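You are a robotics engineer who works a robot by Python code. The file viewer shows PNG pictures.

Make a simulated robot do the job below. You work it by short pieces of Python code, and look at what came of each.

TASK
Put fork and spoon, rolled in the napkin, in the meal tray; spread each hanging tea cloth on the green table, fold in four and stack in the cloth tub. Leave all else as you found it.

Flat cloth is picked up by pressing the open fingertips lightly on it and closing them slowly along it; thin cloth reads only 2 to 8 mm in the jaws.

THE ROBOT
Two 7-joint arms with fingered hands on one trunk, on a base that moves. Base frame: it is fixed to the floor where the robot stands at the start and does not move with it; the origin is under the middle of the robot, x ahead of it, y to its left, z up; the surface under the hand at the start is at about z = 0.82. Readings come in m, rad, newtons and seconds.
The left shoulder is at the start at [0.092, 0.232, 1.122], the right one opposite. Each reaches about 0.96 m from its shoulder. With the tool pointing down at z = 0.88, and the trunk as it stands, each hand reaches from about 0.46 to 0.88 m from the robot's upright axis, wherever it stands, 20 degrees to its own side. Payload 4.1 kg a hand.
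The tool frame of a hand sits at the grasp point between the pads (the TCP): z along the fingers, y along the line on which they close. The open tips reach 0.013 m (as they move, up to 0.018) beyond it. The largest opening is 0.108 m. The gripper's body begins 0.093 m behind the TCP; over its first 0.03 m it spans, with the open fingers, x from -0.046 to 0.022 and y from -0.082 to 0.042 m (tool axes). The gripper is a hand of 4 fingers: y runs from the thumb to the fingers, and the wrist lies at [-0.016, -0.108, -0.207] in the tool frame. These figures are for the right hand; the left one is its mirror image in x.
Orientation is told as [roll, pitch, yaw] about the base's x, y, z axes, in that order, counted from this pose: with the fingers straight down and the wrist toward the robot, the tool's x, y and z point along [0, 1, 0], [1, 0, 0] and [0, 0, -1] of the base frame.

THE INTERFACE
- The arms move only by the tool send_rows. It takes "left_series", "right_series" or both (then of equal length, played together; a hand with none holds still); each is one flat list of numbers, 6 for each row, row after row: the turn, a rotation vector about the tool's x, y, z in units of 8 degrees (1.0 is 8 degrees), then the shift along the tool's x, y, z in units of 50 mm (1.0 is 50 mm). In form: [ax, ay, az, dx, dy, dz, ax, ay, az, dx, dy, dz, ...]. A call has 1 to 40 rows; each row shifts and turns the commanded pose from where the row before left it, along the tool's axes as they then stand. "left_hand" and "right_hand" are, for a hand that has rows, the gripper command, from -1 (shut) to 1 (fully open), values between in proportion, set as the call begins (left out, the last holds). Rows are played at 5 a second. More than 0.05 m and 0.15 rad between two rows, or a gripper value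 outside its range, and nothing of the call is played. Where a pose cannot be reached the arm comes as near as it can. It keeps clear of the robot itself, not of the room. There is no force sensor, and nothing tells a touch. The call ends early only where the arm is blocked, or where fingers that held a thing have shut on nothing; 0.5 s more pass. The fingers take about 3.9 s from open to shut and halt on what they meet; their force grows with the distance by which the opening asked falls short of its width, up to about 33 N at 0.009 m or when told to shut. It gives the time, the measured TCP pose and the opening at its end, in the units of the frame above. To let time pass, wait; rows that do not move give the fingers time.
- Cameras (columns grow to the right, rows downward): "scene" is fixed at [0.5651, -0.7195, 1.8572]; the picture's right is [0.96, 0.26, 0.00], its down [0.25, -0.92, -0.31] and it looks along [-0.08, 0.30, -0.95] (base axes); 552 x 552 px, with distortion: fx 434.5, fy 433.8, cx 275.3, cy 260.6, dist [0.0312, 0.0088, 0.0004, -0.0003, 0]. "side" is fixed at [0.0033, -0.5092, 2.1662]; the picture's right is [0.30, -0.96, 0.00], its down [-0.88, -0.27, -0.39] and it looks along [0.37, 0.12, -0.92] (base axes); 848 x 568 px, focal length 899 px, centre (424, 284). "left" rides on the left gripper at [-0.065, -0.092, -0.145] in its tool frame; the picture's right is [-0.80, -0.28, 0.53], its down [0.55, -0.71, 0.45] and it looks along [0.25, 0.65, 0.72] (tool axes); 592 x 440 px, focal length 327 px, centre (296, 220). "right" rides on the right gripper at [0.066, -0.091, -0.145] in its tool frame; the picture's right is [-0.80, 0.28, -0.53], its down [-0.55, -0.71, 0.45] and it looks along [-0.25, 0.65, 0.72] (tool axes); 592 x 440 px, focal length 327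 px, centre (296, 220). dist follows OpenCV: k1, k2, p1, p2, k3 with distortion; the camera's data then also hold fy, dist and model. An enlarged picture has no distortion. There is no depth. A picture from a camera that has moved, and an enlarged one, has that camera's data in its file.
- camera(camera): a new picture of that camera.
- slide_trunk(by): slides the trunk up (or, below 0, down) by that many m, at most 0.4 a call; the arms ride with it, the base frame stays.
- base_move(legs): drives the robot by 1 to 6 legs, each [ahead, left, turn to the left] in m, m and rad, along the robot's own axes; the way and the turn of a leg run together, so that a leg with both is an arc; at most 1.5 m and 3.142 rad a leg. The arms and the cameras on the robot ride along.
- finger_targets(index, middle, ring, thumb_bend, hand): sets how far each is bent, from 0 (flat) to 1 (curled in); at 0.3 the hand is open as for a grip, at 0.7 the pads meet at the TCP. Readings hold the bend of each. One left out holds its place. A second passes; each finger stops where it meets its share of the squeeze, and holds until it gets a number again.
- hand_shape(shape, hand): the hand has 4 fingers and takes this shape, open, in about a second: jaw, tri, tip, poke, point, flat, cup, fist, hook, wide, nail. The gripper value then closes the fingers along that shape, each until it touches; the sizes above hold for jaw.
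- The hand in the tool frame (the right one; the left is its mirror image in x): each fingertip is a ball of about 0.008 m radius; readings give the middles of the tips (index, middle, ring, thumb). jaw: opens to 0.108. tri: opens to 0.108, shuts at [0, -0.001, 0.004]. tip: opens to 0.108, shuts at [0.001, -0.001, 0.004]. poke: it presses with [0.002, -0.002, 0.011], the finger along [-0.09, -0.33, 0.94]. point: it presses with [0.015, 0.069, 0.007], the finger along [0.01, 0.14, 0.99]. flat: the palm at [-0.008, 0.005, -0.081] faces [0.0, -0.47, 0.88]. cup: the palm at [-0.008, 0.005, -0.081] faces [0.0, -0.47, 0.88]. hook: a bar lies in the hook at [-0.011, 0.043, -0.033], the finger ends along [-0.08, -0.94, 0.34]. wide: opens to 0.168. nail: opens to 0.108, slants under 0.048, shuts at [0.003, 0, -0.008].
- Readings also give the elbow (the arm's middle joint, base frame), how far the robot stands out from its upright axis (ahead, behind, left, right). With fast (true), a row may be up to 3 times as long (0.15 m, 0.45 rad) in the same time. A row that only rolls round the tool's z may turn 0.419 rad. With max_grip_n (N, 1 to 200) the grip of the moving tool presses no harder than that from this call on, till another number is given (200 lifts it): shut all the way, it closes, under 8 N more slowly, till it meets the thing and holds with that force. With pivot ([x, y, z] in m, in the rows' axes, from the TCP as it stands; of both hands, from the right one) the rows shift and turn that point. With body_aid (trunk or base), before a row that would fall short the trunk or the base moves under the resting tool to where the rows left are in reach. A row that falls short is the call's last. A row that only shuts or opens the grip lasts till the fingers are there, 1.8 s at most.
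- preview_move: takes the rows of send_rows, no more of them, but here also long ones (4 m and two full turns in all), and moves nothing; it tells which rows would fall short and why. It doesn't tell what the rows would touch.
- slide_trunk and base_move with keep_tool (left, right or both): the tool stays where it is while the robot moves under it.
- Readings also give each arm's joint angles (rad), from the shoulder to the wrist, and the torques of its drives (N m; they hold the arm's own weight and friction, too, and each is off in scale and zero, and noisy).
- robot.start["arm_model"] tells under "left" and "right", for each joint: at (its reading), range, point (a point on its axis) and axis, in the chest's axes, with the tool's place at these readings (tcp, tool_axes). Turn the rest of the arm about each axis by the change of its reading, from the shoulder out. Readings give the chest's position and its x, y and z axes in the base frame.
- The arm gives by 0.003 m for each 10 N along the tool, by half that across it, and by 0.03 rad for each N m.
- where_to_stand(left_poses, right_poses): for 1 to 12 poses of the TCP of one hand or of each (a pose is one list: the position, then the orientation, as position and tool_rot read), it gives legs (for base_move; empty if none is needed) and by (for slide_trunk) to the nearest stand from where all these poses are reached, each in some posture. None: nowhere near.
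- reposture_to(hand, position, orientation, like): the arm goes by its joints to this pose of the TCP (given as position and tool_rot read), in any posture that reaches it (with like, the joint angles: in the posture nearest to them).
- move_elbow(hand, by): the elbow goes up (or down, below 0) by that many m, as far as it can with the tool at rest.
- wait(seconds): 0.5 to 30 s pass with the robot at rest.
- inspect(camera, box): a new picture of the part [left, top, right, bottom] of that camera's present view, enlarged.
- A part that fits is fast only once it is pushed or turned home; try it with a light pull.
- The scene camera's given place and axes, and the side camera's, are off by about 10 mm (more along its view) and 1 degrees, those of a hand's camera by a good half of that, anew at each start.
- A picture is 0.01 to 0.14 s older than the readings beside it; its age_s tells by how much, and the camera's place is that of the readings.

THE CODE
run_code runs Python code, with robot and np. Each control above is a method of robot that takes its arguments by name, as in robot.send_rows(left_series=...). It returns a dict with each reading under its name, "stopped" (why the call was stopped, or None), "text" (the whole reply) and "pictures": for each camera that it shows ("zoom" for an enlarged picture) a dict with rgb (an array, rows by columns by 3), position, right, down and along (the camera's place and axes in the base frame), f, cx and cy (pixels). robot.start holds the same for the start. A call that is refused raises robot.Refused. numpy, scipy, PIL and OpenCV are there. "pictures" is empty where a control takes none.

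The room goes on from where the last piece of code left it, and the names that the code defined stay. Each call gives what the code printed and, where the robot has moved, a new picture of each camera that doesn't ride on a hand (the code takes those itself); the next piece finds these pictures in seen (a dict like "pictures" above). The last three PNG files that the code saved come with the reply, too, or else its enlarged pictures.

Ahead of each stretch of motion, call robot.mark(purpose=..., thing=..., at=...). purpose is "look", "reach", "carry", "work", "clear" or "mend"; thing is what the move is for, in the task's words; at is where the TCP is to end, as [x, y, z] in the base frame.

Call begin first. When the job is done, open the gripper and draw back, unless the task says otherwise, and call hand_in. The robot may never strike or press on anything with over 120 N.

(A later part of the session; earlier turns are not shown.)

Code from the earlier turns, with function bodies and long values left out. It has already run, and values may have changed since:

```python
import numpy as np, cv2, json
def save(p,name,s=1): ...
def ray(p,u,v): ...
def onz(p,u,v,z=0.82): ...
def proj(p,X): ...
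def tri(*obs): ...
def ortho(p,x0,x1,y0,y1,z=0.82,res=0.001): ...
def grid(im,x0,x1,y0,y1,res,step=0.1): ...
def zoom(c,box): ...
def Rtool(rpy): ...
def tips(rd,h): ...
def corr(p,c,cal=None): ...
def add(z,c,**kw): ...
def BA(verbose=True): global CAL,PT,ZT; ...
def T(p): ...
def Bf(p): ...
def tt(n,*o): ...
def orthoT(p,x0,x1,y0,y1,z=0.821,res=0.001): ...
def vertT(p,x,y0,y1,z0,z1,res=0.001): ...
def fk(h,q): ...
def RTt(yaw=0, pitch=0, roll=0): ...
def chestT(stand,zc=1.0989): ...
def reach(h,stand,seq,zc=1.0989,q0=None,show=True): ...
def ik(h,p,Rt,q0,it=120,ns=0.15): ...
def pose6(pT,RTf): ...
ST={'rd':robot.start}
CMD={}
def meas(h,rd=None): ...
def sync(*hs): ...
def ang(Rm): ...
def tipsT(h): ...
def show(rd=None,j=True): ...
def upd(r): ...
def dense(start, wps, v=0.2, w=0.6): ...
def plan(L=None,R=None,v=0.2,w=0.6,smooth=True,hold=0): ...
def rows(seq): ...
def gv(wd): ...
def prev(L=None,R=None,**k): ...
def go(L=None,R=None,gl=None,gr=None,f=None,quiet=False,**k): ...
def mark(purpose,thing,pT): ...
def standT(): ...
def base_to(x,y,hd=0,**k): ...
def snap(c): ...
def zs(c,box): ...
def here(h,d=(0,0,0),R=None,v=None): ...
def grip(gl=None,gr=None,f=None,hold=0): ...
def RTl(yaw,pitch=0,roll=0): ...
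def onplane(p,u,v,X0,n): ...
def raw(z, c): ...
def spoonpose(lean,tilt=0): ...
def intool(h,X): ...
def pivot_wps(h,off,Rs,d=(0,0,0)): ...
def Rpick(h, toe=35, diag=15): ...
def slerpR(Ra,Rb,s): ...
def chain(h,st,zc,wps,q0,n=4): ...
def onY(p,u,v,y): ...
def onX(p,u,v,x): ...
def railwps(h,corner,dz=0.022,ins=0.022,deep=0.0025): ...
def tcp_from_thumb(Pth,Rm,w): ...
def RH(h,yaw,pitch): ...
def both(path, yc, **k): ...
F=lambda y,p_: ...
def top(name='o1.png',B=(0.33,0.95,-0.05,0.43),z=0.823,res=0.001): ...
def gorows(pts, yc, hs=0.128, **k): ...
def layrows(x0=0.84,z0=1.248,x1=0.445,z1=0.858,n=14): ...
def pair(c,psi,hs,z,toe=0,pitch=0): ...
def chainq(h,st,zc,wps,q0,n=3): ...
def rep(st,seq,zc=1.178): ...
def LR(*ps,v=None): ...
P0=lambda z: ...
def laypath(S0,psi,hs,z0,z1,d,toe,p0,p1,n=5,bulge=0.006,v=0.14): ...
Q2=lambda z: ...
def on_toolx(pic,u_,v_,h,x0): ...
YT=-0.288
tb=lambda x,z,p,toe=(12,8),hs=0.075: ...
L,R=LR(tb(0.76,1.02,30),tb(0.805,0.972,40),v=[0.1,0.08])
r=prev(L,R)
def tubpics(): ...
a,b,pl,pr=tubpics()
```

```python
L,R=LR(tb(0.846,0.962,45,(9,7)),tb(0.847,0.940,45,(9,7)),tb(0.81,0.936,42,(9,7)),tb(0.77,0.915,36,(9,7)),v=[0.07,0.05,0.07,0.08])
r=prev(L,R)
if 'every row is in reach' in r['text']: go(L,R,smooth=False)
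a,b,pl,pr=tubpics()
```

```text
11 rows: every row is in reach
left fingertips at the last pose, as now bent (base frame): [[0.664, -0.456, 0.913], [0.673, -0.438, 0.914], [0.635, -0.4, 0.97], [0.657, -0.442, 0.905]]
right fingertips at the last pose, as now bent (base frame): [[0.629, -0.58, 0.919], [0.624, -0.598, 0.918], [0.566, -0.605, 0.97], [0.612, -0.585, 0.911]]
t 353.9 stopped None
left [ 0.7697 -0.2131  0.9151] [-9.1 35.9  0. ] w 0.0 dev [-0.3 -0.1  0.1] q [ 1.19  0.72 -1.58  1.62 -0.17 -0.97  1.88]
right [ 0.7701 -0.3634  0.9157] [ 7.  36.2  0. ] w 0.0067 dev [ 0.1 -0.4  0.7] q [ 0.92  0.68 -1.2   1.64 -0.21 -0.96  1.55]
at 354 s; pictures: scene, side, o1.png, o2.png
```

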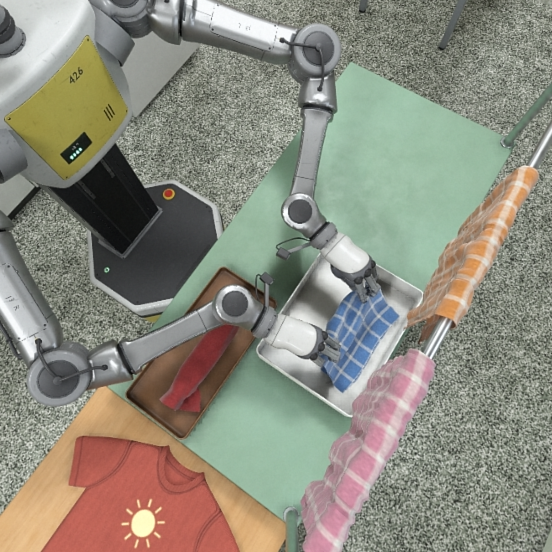

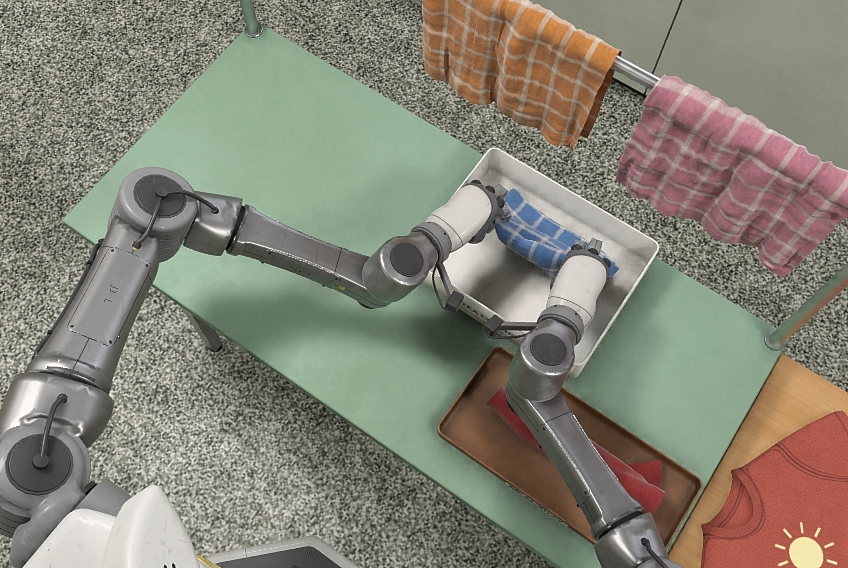

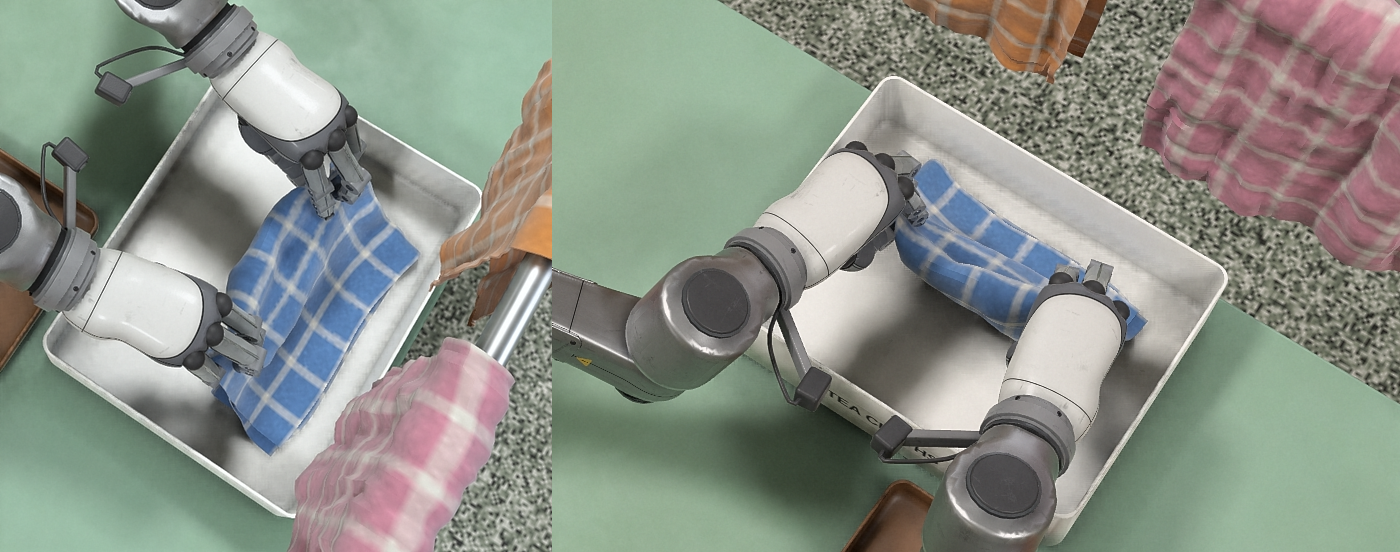

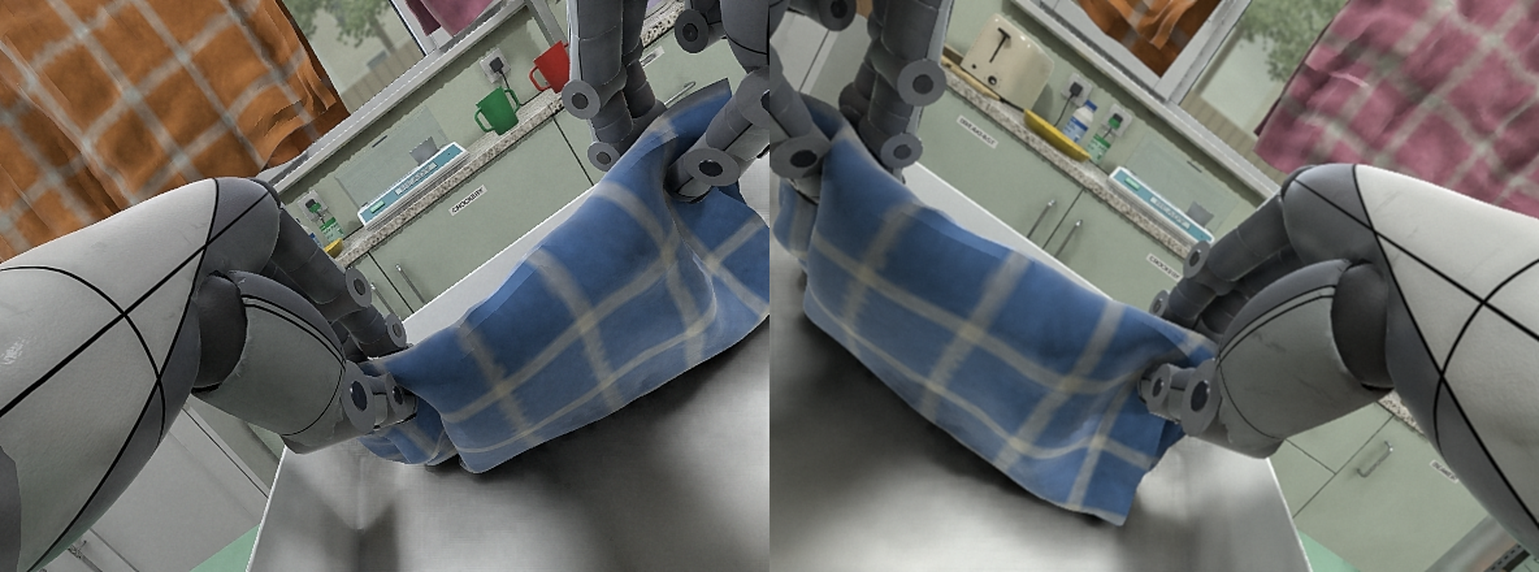

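```python
L,R=LR(tb(0.738,0.885,26,(9,7)),tb(0.72,0.858,15,(9,7)),tb(0.724,0.849,12,(9,7)),v=[0.08,0.06,0.03])
r=prev(L,R)
if 'every row is in reach' in r['text']: go(L,R,smooth=False)
a,b,pl,pr=tubpics()
```

```text
8 rows: every row is in reach
left fingertips at the last pose, as now bent (base frame): [[0.62, -0.441, 0.845], [0.629, -0.423, 0.846], [0.615, -0.398, 0.918], [0.61, -0.426, 0.843]]
right fingertips at the last pose, as now bent (base frame): [[0.586, -0.565, 0.848], [0.581, -0.584, 0.848], [0.547, -0.596, 0.918], [0.567, -0.57, 0.847]]
t 356.8 stopped None
left [ 0.7239 -0.213   0.8493] [-9.2 12.2 -0.3] w 0.0 dev [-0.1  0.   0.3] q [ 1.3   0.71 -1.68  1.68  0.37 -0.93  1.69]
right [ 0.7238 -0.3637  0.8492] [ 7.1 12.   0. ] w 0.0062 dev [-0.2 -0.7  0.2] q [ 1.01  0.7  -1.27  1.7   0.33 -1.09  1.36]
at 357 s; pictures: scene, side, o1.png, o2.png
```

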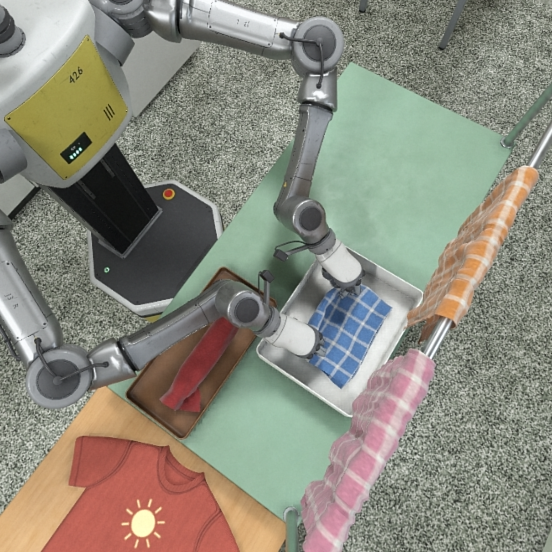

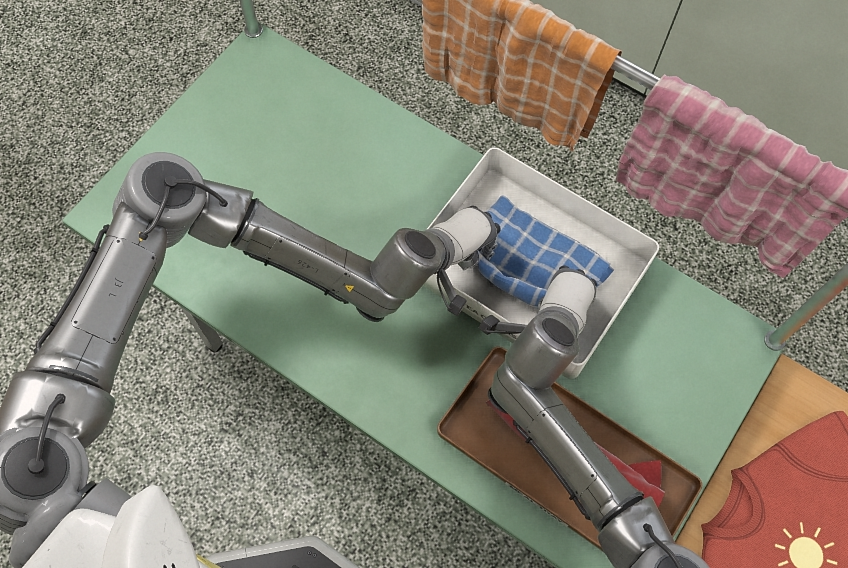

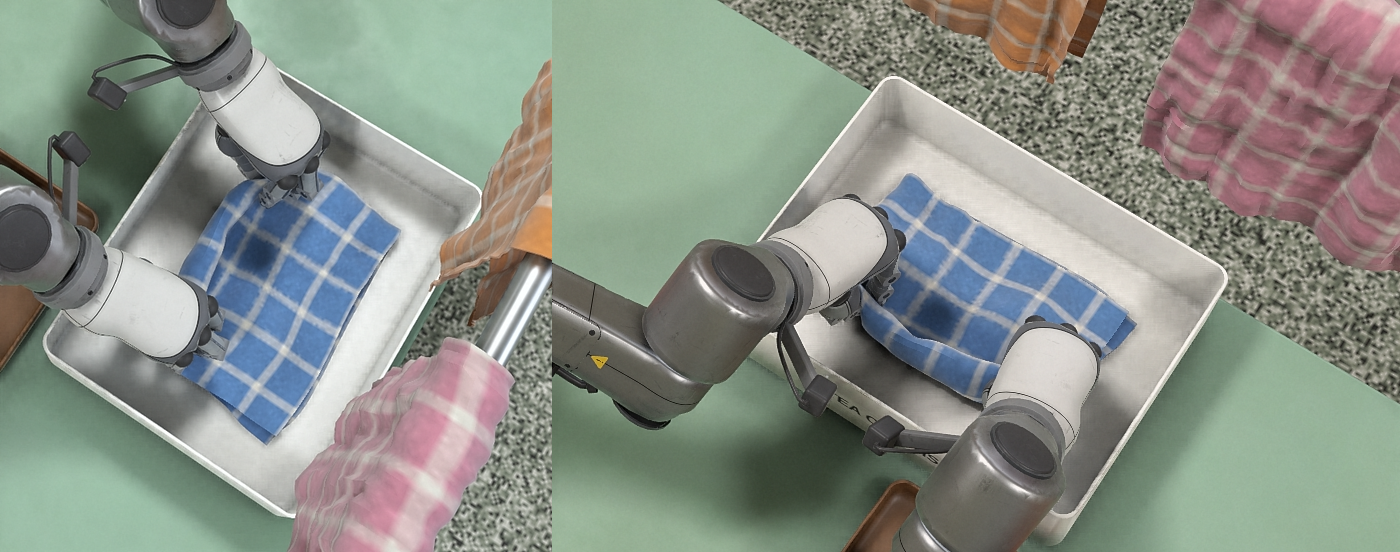

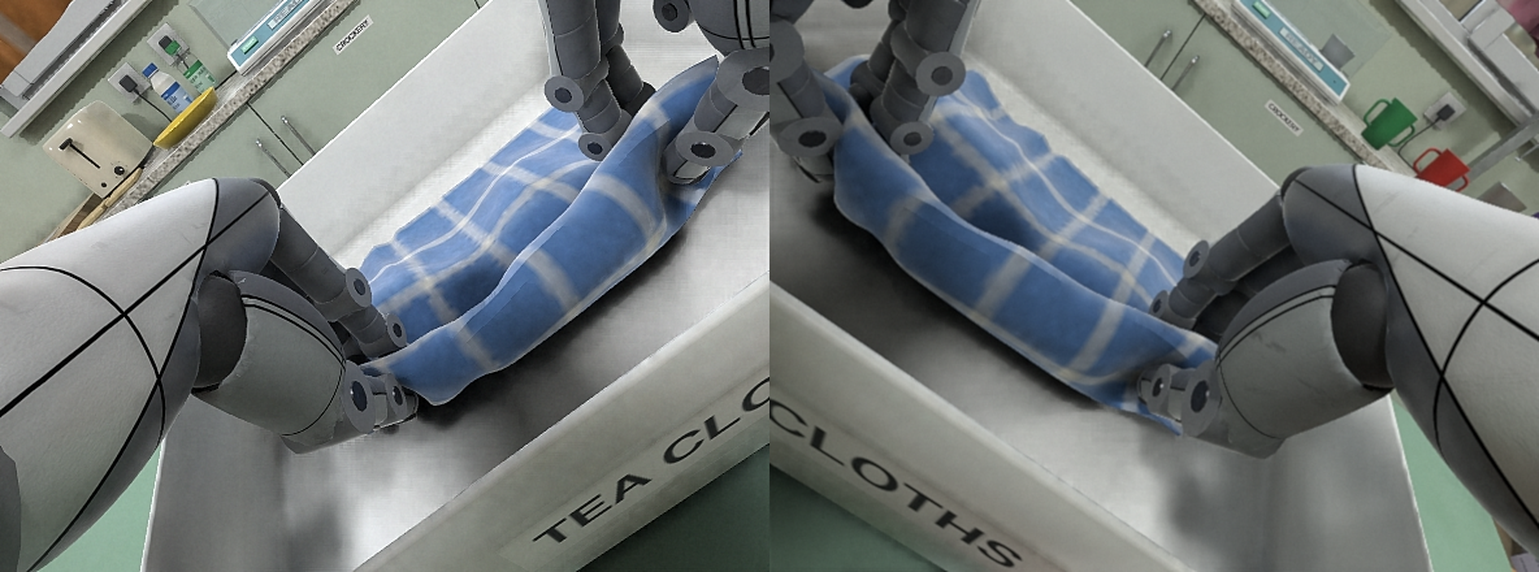

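```python
mark('clear','blue tea cloth',(0.724,-0.363,0.854))
L,R=LR(tb(0.724,0.854,9,(9,7)),v=[0.02])
go(L,R,gl=0.06,gr=0.06,hold=3)
a,b,pl,pr=tubpics()
```

```text
t 357.9 stopped None
left [ 0.7236 -0.2128  0.8534] [-9.1  8.8  0. ] w 0.0598 dev [-0.4  0.2 -0.6] q [ 1.34  0.71 -1.69  1.68  0.48 -0.93  1.63]
right [ 0.7235 -0.3634  0.8539] [ 7.1  9.1 -0.1] w 0.059 dev [-0.5 -0.4 -0.1] q [ 1.04  0.7  -1.27  1.7   0.42 -1.11  1.32]
at 358 s; pictures: scene, side, o1.png, o2.png
```

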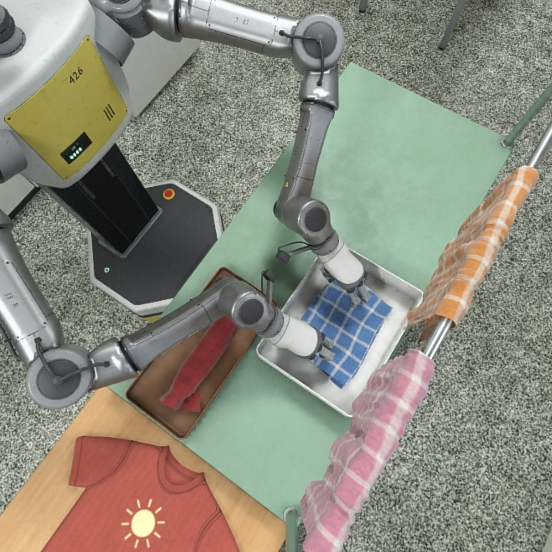

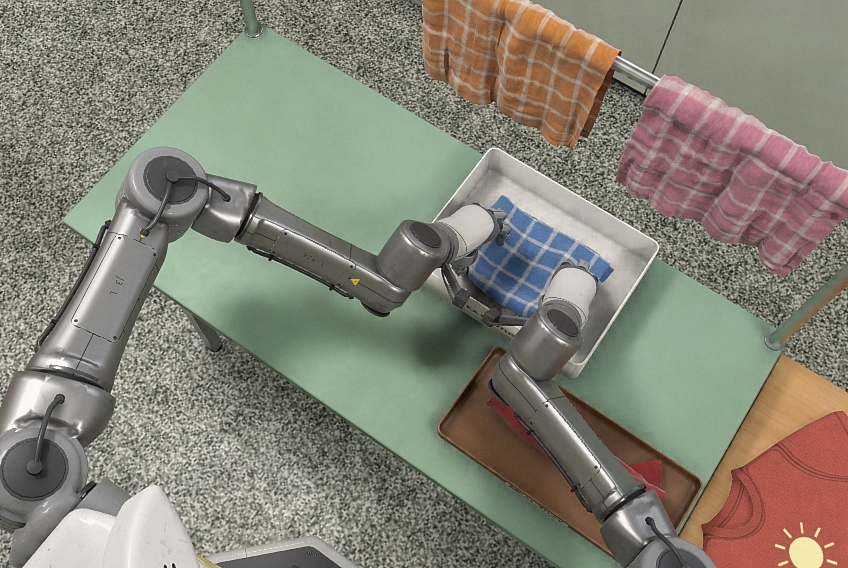

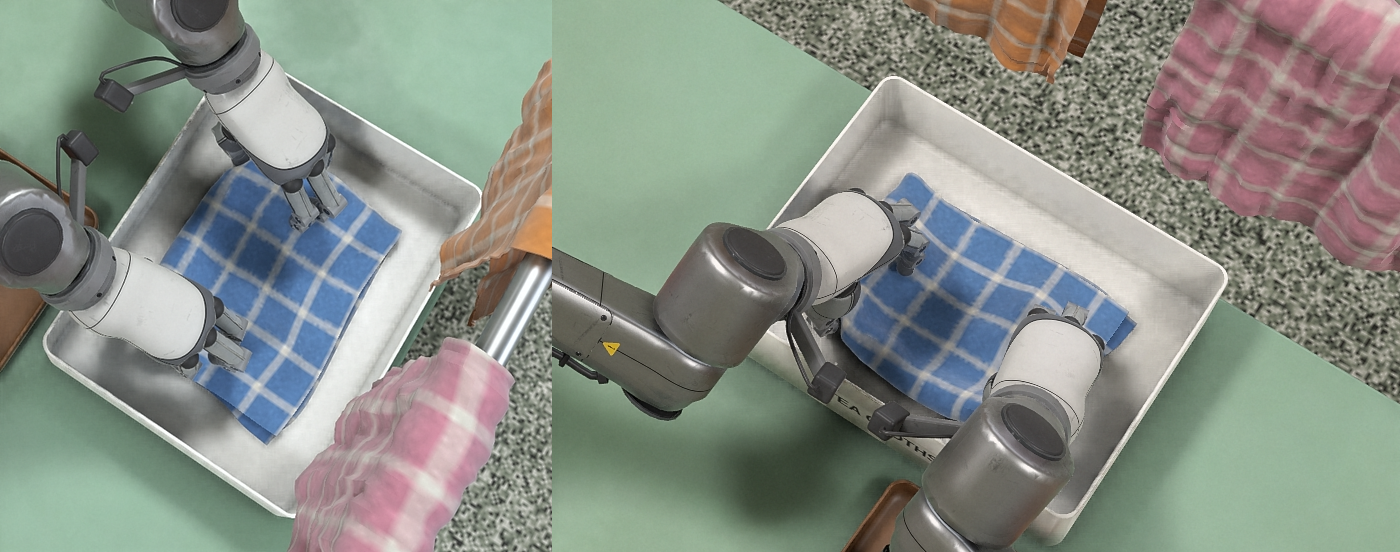

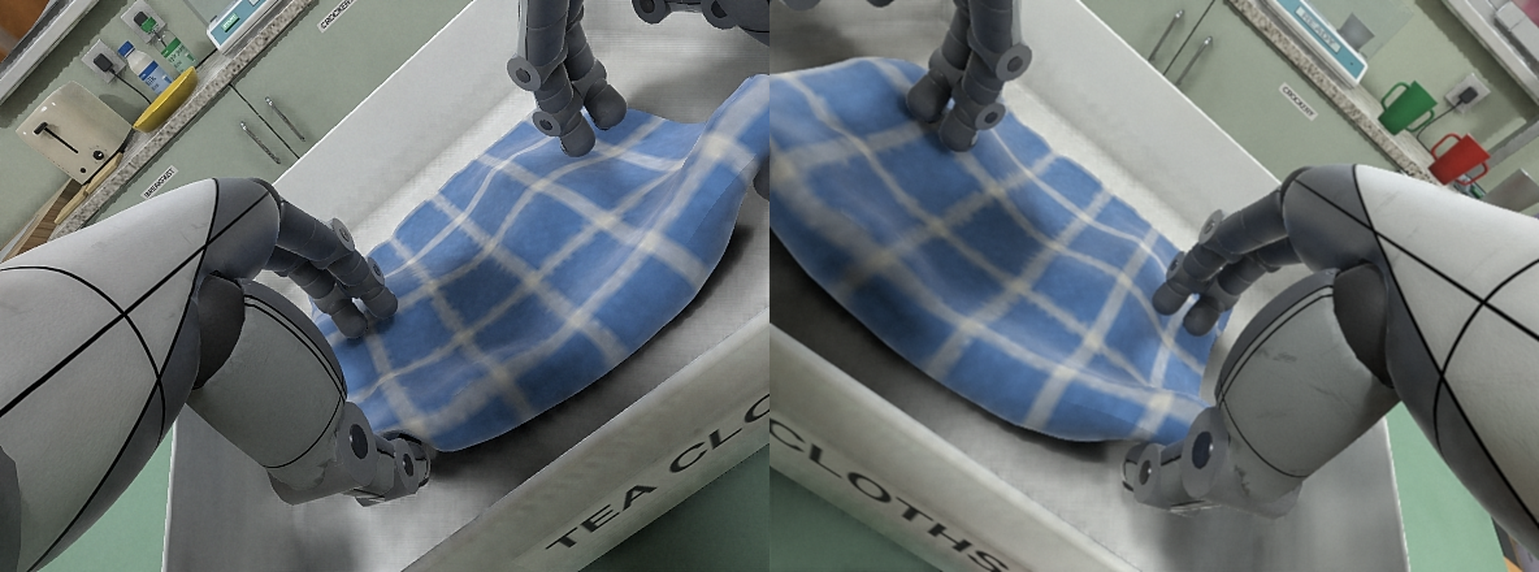

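```python
L,R=LR(tb(0.714,0.864,3,(9,7),0.084),tb(0.706,0.893,1,(12,12),0.089),tb(0.70,0.945,8,(18,18),0.095),v=[0.04,0.07,0.12])
r=prev(L,R)
if 'every row is in reach' in r['text']: go(L,R)
a,b,pl,pr=tubpics()
import linecache
ks=[k for k in linecache.cache if k.startswith('<') or 'piece' in k or 'cell' in k];print(len(ks),ks[:3],ks[-3:])
```

```text
7 rows: every row is in reach
left fingertips at the last pose, as now bent (base frame): [[0.628, -0.435, 0.946], [0.64, -0.419, 0.946], [0.607, -0.373, 1.003], [0.575, -0.379, 0.937]]
right fingertips at the last pose, as now bent (base frame): [[0.581, -0.575, 0.947], [0.58, -0.594, 0.947], [0.527, -0.611, 1.004], [0.505, -0.588, 0.938]]
t 359.8 stopped None
left [ 0.6993 -0.1926  0.9456] [-17.8   7.8   0. ] w 0.06 dev [-0.7  0.4  0.6] q [ 1.47  0.89 -1.66  1.88  0.67 -0.86  1.44]
right [ 0.6993 -0.3837  0.946 ] [17.8  7.8  0.1] w 0.0593 dev [-0.7 -0.7  1. ] q [ 1.14  0.88 -1.21  1.9   0.68 -1.07  1.12]
0 [] []
at 360 s; pictures: scene, side, o1.png, o2.png
```

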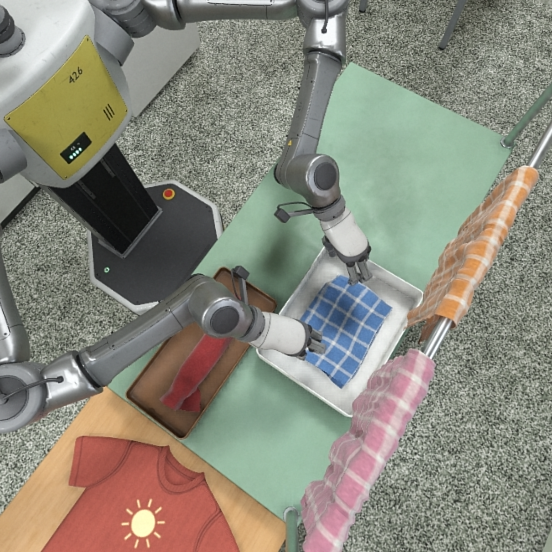

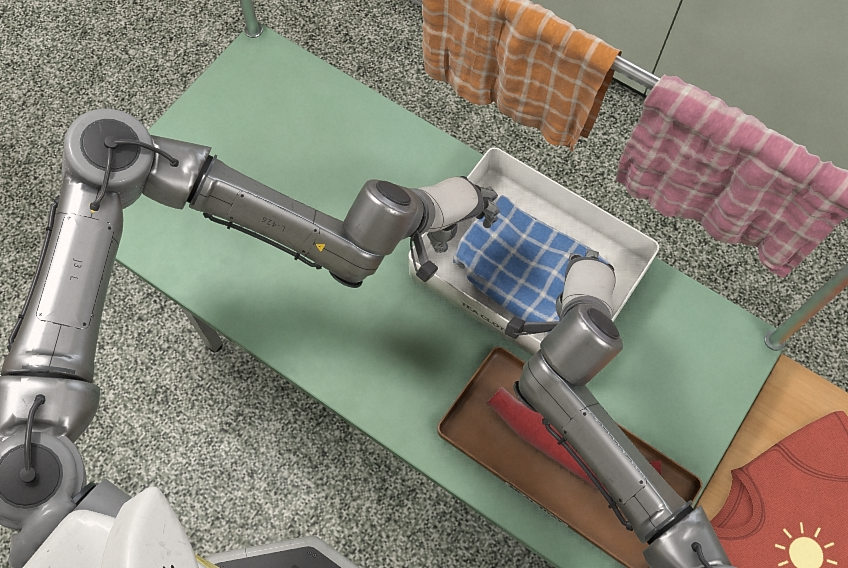

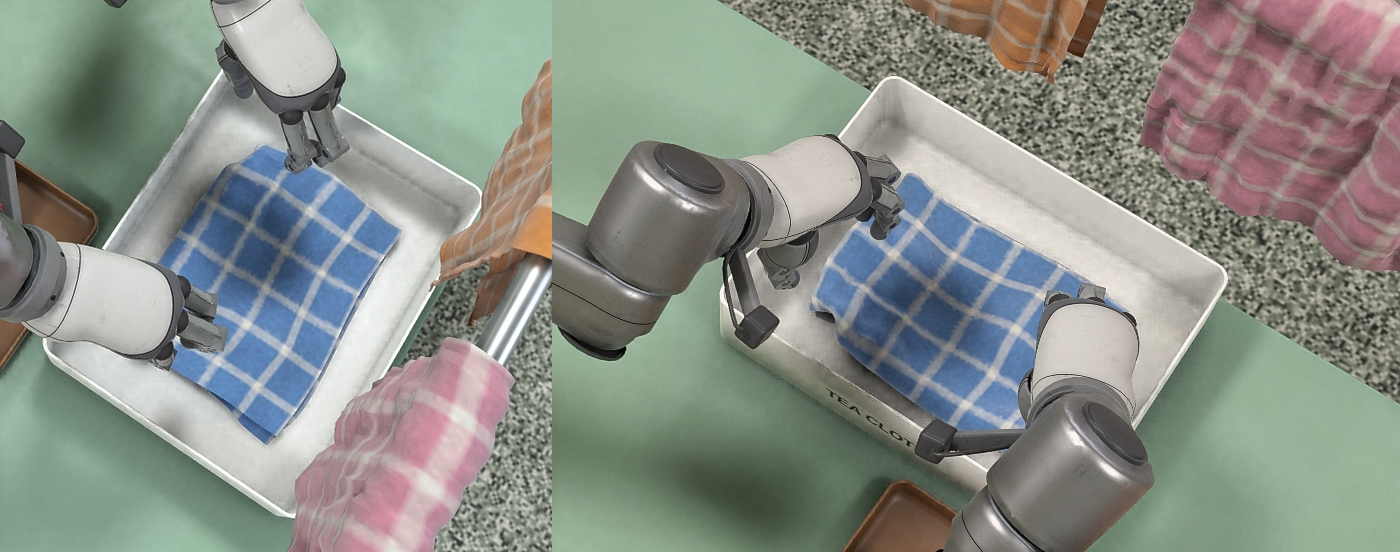

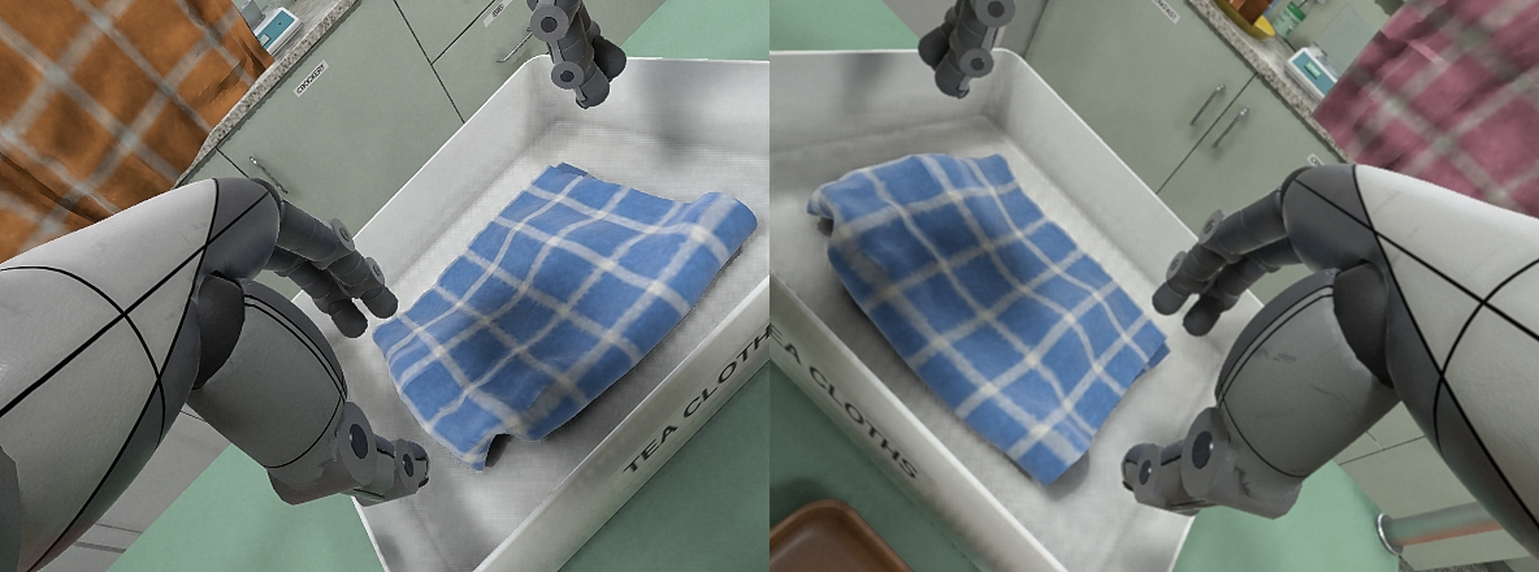

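```python
zl=zs('left',(270,110,592,380));zr=zs('right',(10,100,330,385));save(np.hstack([zl['rgb'],zr['rgb']]),'o1.png',1.3)
sa=zs('scene',(290,265,400,395));sb=zs('side',(440,185,620,325));save(np.hstack([sa['rgb'],sb['rgb'][:552]]),'o2.png')
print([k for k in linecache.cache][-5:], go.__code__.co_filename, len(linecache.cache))
```

```text
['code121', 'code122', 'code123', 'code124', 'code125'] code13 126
at 360 s; pictures: o1.png, o2.png
```

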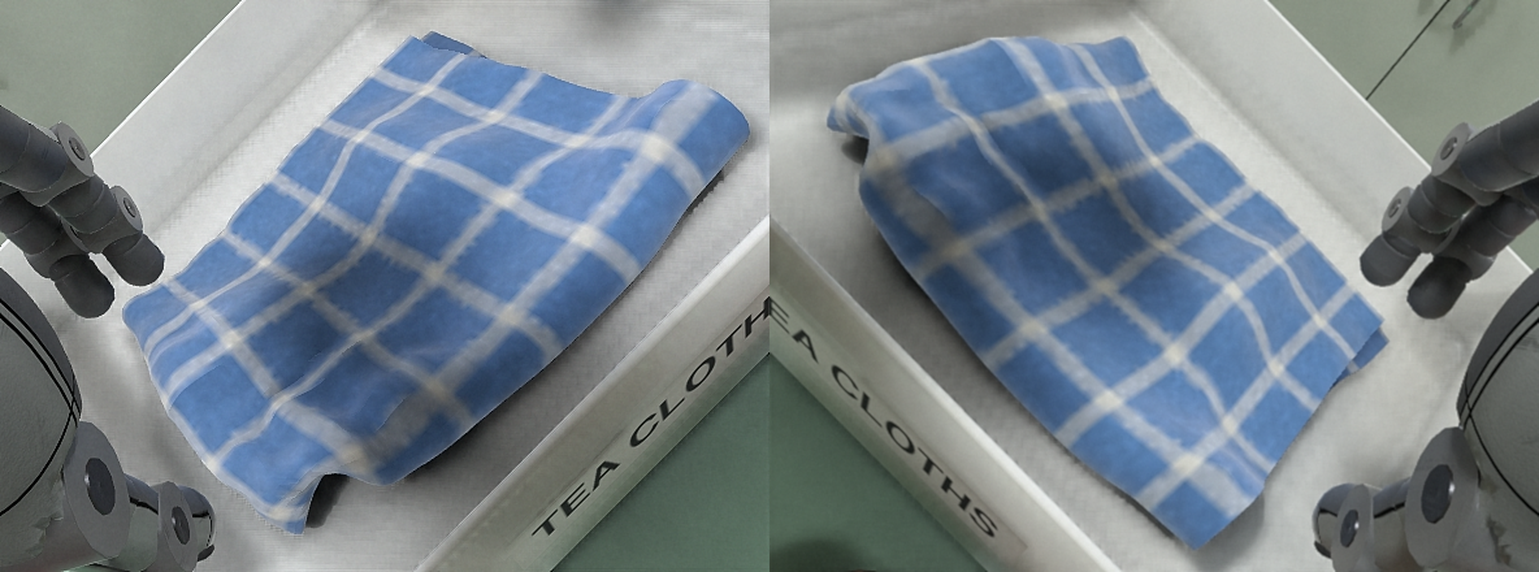

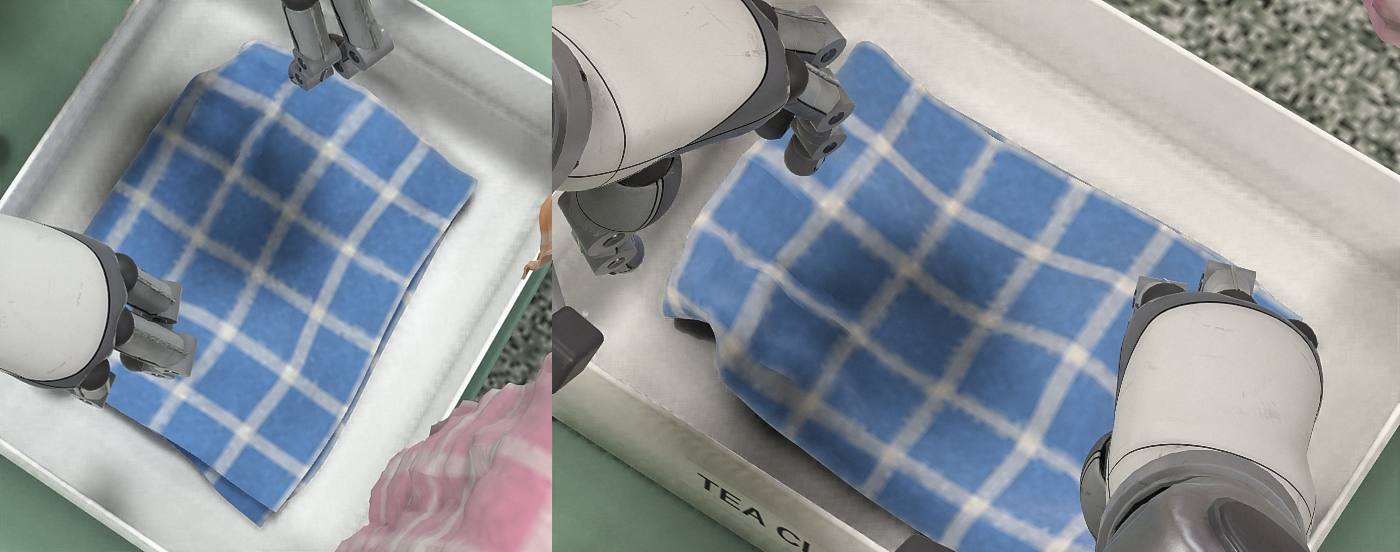

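```python
for n_,pa,pb in (('a',(270,110),(775,272)),('b',(330,150),(832,207)),('c',(392,190),(882,142)),('d',(290,210),(908,268)),('e',(175,132),(810,403)),('f',(130,190),(885,478)),('g',(258,272),(985,322)),('h',(235,172),(857,335)),('i',(228,332),(1075,355)),('j',(205,80),(732,348))):
    tt(n_,(sa,*pa),(sb,pb[0]-552,pb[1]))
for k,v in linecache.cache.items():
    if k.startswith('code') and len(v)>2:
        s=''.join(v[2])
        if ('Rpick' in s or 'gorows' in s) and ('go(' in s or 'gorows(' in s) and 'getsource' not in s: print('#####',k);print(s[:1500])
```

```text
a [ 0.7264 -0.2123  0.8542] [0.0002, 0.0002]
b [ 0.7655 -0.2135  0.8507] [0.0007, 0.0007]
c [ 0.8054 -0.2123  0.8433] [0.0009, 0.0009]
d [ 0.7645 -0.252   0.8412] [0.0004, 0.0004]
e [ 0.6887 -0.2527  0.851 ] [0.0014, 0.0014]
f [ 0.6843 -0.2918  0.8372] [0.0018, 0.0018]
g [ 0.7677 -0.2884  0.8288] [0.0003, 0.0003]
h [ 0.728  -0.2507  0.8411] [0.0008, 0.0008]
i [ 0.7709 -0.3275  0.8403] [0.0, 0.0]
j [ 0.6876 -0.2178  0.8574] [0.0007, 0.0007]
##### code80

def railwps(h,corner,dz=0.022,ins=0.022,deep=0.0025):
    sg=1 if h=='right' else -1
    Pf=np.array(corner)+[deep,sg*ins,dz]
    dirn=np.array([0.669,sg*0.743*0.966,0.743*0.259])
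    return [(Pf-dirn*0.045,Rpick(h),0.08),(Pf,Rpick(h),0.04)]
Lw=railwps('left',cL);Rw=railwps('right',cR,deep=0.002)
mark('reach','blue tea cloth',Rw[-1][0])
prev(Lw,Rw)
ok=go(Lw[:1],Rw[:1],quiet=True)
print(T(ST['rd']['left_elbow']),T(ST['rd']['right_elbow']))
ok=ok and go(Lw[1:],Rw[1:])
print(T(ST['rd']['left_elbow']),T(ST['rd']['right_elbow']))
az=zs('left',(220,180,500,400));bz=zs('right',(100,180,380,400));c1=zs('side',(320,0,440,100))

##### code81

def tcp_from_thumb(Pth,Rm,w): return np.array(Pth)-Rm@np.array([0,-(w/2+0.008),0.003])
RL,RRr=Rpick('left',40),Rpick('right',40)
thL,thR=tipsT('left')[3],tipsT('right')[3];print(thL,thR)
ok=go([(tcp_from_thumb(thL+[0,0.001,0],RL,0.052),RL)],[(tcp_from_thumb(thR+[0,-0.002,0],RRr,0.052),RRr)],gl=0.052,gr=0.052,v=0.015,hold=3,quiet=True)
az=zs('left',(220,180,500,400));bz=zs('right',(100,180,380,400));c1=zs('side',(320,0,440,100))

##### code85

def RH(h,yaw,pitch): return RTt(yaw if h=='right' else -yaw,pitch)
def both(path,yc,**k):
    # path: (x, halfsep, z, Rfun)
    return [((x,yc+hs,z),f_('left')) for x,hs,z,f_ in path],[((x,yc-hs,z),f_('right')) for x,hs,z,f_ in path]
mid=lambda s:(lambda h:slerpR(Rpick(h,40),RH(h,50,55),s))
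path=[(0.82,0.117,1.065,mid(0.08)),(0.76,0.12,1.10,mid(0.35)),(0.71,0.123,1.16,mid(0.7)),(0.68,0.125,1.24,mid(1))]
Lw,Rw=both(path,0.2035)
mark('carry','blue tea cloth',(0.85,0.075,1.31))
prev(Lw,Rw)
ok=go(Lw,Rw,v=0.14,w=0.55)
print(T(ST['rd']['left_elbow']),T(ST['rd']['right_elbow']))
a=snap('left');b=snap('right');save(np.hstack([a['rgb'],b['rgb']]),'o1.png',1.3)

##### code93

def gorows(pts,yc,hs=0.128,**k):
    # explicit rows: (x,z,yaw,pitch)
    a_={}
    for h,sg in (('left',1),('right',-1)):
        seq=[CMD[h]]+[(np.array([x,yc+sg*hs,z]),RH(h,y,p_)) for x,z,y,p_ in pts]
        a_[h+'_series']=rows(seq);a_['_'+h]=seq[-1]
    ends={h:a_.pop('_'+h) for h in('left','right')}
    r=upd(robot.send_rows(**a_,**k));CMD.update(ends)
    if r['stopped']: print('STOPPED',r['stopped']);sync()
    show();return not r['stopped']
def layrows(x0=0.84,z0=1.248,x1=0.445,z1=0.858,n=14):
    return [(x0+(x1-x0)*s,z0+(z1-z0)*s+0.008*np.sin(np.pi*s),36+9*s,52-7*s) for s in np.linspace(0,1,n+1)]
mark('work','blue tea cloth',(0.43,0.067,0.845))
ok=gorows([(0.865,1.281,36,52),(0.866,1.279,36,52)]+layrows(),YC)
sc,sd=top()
at 360 s; pictures: none, as the robot has not moved
```

```python
o1=zs('side',(400,0,640,160));o2=zs('scene',(395,150,552,345));save(np.hstack([o1['rgb'][:552],o2['rgb']]),'o1.png')
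pl,pr=snap('left'),snap('right');save(np.hstack([pl['rgb'],pr['rgb']]),'o2.png',1.3)
```

```text
at 360 s; pictures: o1.png, o2.png
```

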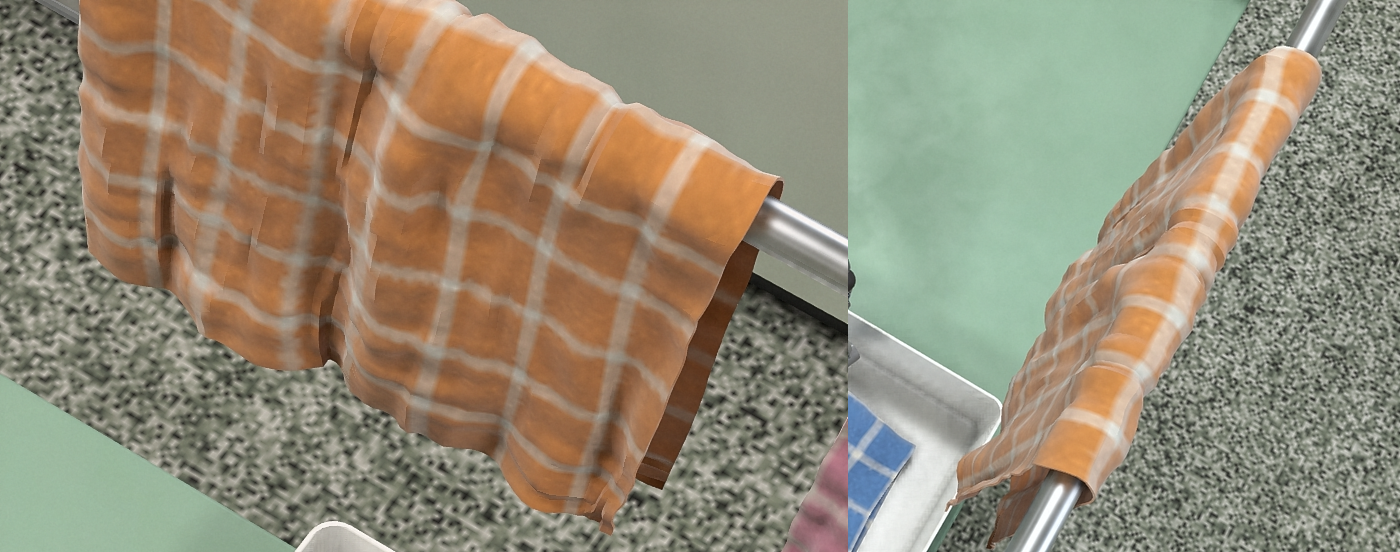

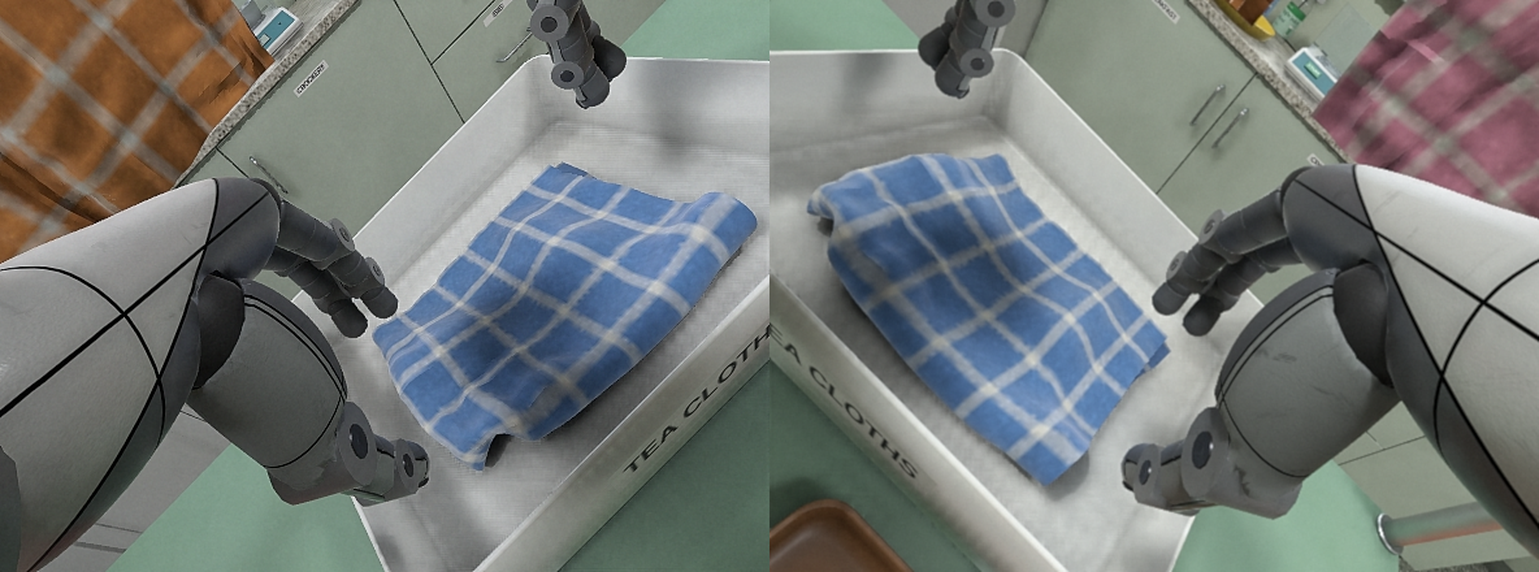

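```python
oR=tt('orange front R',(o1,610,533),(o2,949-848,510))
tt('orange back R',(o1,663,489),(o2,990-848,548))
for z in (1.03,1.04): print('front L',T(onz(o1,90,252,z)))
print('rail ends',T(onz(o2,1300-848,48,1.25)),T(onz(o2,1065-848,470,1.25)))
st=(0.024,-0.135,0);s0=standT();d=np.array([st[0]-s0[0],st[1]-s0[1],0])
for h,sg in (('left',1),('right',-1)):
    w=[(CMD[h][0]+d,CMD[h][1]),((0.755,-0.135+sg*0.125,1.02),slerpR(CMD[h][1],Rpick(h,40),0.5)),((0.775,-0.135+sg*0.15,1.06),Rpick(h,40)),((0.86,-0.135+sg*0.125,1.055),Rpick(h,40))]
    chain(h,st,1.18,w,ST['rd'][h+'_joint angles'])
```

```text
orange front R [ 0.8653 -0.2682  1.0337] [0.001, 0.001]
orange back R [ 0.9004 -0.2739  1.0276] [0.0012, 0.0012]
front L [ 0.8582 -0.0099  1.03  ]
front L [ 0.8521 -0.014   1.04  ]
rail ends [0.8749 0.0003 1.25  ] [ 0.8747 -0.2804  1.25  ]
   left [ 0.7438 -0.0594  0.945 ] err 0.000 [ 1.31  0.84 -1.42  1.84  0.69 -0.98  1.26] elb [0.44 0.29 1.17] wr [ 0.62 -0.    1.13]
   left [ 0.755 -0.01   1.02 ] err 0.000 [ 0.75  0.92 -0.93  1.84 -0.24 -0.33  0.75] elb [0.34 0.36 1.03] wr [0.57 0.12 1.08]
   left [0.775 0.015 1.06 ] err 0.000 [ 0.7   0.66 -0.55  1.18 -0.38  1.01 -0.09] elb [0.36 0.3  0.97] wr [0.69 0.23 1.02]
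   left [ 0.86  -0.01   1.055] err 0.000 [ 0.99  0.55 -0.83  0.69 -0.13  1.19 -0.26] elb [0.44 0.23 1.03] wr [0.77 0.2  1.01]
   right [ 0.7438 -0.2494  0.945 ] err 0.000 [ 1.11  0.86 -1.16  1.86  0.69 -1.07  1.06] elb [ 0.42 -0.58  1.11] wr [ 0.62 -0.31  1.13]
   right [ 0.755 -0.26   1.02 ] err 0.000 [ 0.72  0.9  -0.88  1.86 -0.16 -0.33  0.63] elb [ 0.34 -0.63  1.02] wr [ 0.57 -0.39  1.08]
   right [ 0.775 -0.285  1.06 ] err 0.000 [ 0.71  0.69 -0.59  1.19 -0.32  1.01 -0.12] elb [ 0.36 -0.57  0.98] wr [ 0.69 -0.5   1.02]
   right [ 0.86  -0.26   1.055] err 0.000 [ 0.99  0.56 -0.85  0.69 -0.1   1.19 -0.27] elb [ 0.43 -0.5   1.03] wr [ 0.77 -0.47  1.01]
at 360 s; pictures: none, as the robot has not moved
```

```python
yo=-0.139
mark('reach','orange tea cloth',(0.86,-0.27,1.055))
r=base_to(0.024,yo,0)
W={h:[((0.755,yo+sg*0.122,1.015),slerpR(CMD[h][1],Rpick(h,40),0.45)),((0.778,yo+sg*0.145,1.058),Rpick(h,40))] for h,sg in (('left',1),('right',-1))}
pv=prev(W['left'],W['right'])
if not r['stopped'] and 'every row is in reach' in pv['text']:
    a0,b0=snap('left'),snap('right')
    go(W['left'],W['right'],gl=0.05,gr=0.05)
    print(T(ST['rd']['left_elbow']),T(ST['rd']['right_elbow']))
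    a1,b1=snap('left'),snap('right');save(np.vstack([np.hstack([a0['rgb'],b0['rgb']]),np.hstack([a1['rgb'],b1['rgb']])]),'o1.png',1.3)
```

```text
stand [ 0.0276 -0.1399  0.2372] None
19 rows: every row is in reach
left fingertips at the last pose, as now bent (base frame): [[0.709, -0.265, 1.057], [0.711, -0.26, 1.076], [0.717, -0.181, 1.073], [0.774, -0.222, 1.055]]
right fingertips at the last pose, as now bent (base frame): [[0.639, -0.476, 1.057], [0.638, -0.482, 1.075], [0.594, -0.548, 1.073], [0.664, -0.549, 1.055]]
t 366.6 stopped None
left [0.7783 0.0063 1.0575] [  0.9 131.   75. ] w 0.0494 dev [ 0.3  0.3 -0.5] q [ 0.65  0.47 -0.18  1.13 -0.81  1.18  0.11]
right [ 0.7783 -0.283   1.0579] [  0.4 129.6 -75. ] w 0.0499 dev [ 0.3  1.  -0.1] q [ 0.68  0.6  -0.44  1.19 -0.52  1.03 -0.01]
[0.3629 0.2335 0.934 ] [ 0.3617 -0.5584  0.957 ]
at 367 s; pictures: scene, side, o1.png
```

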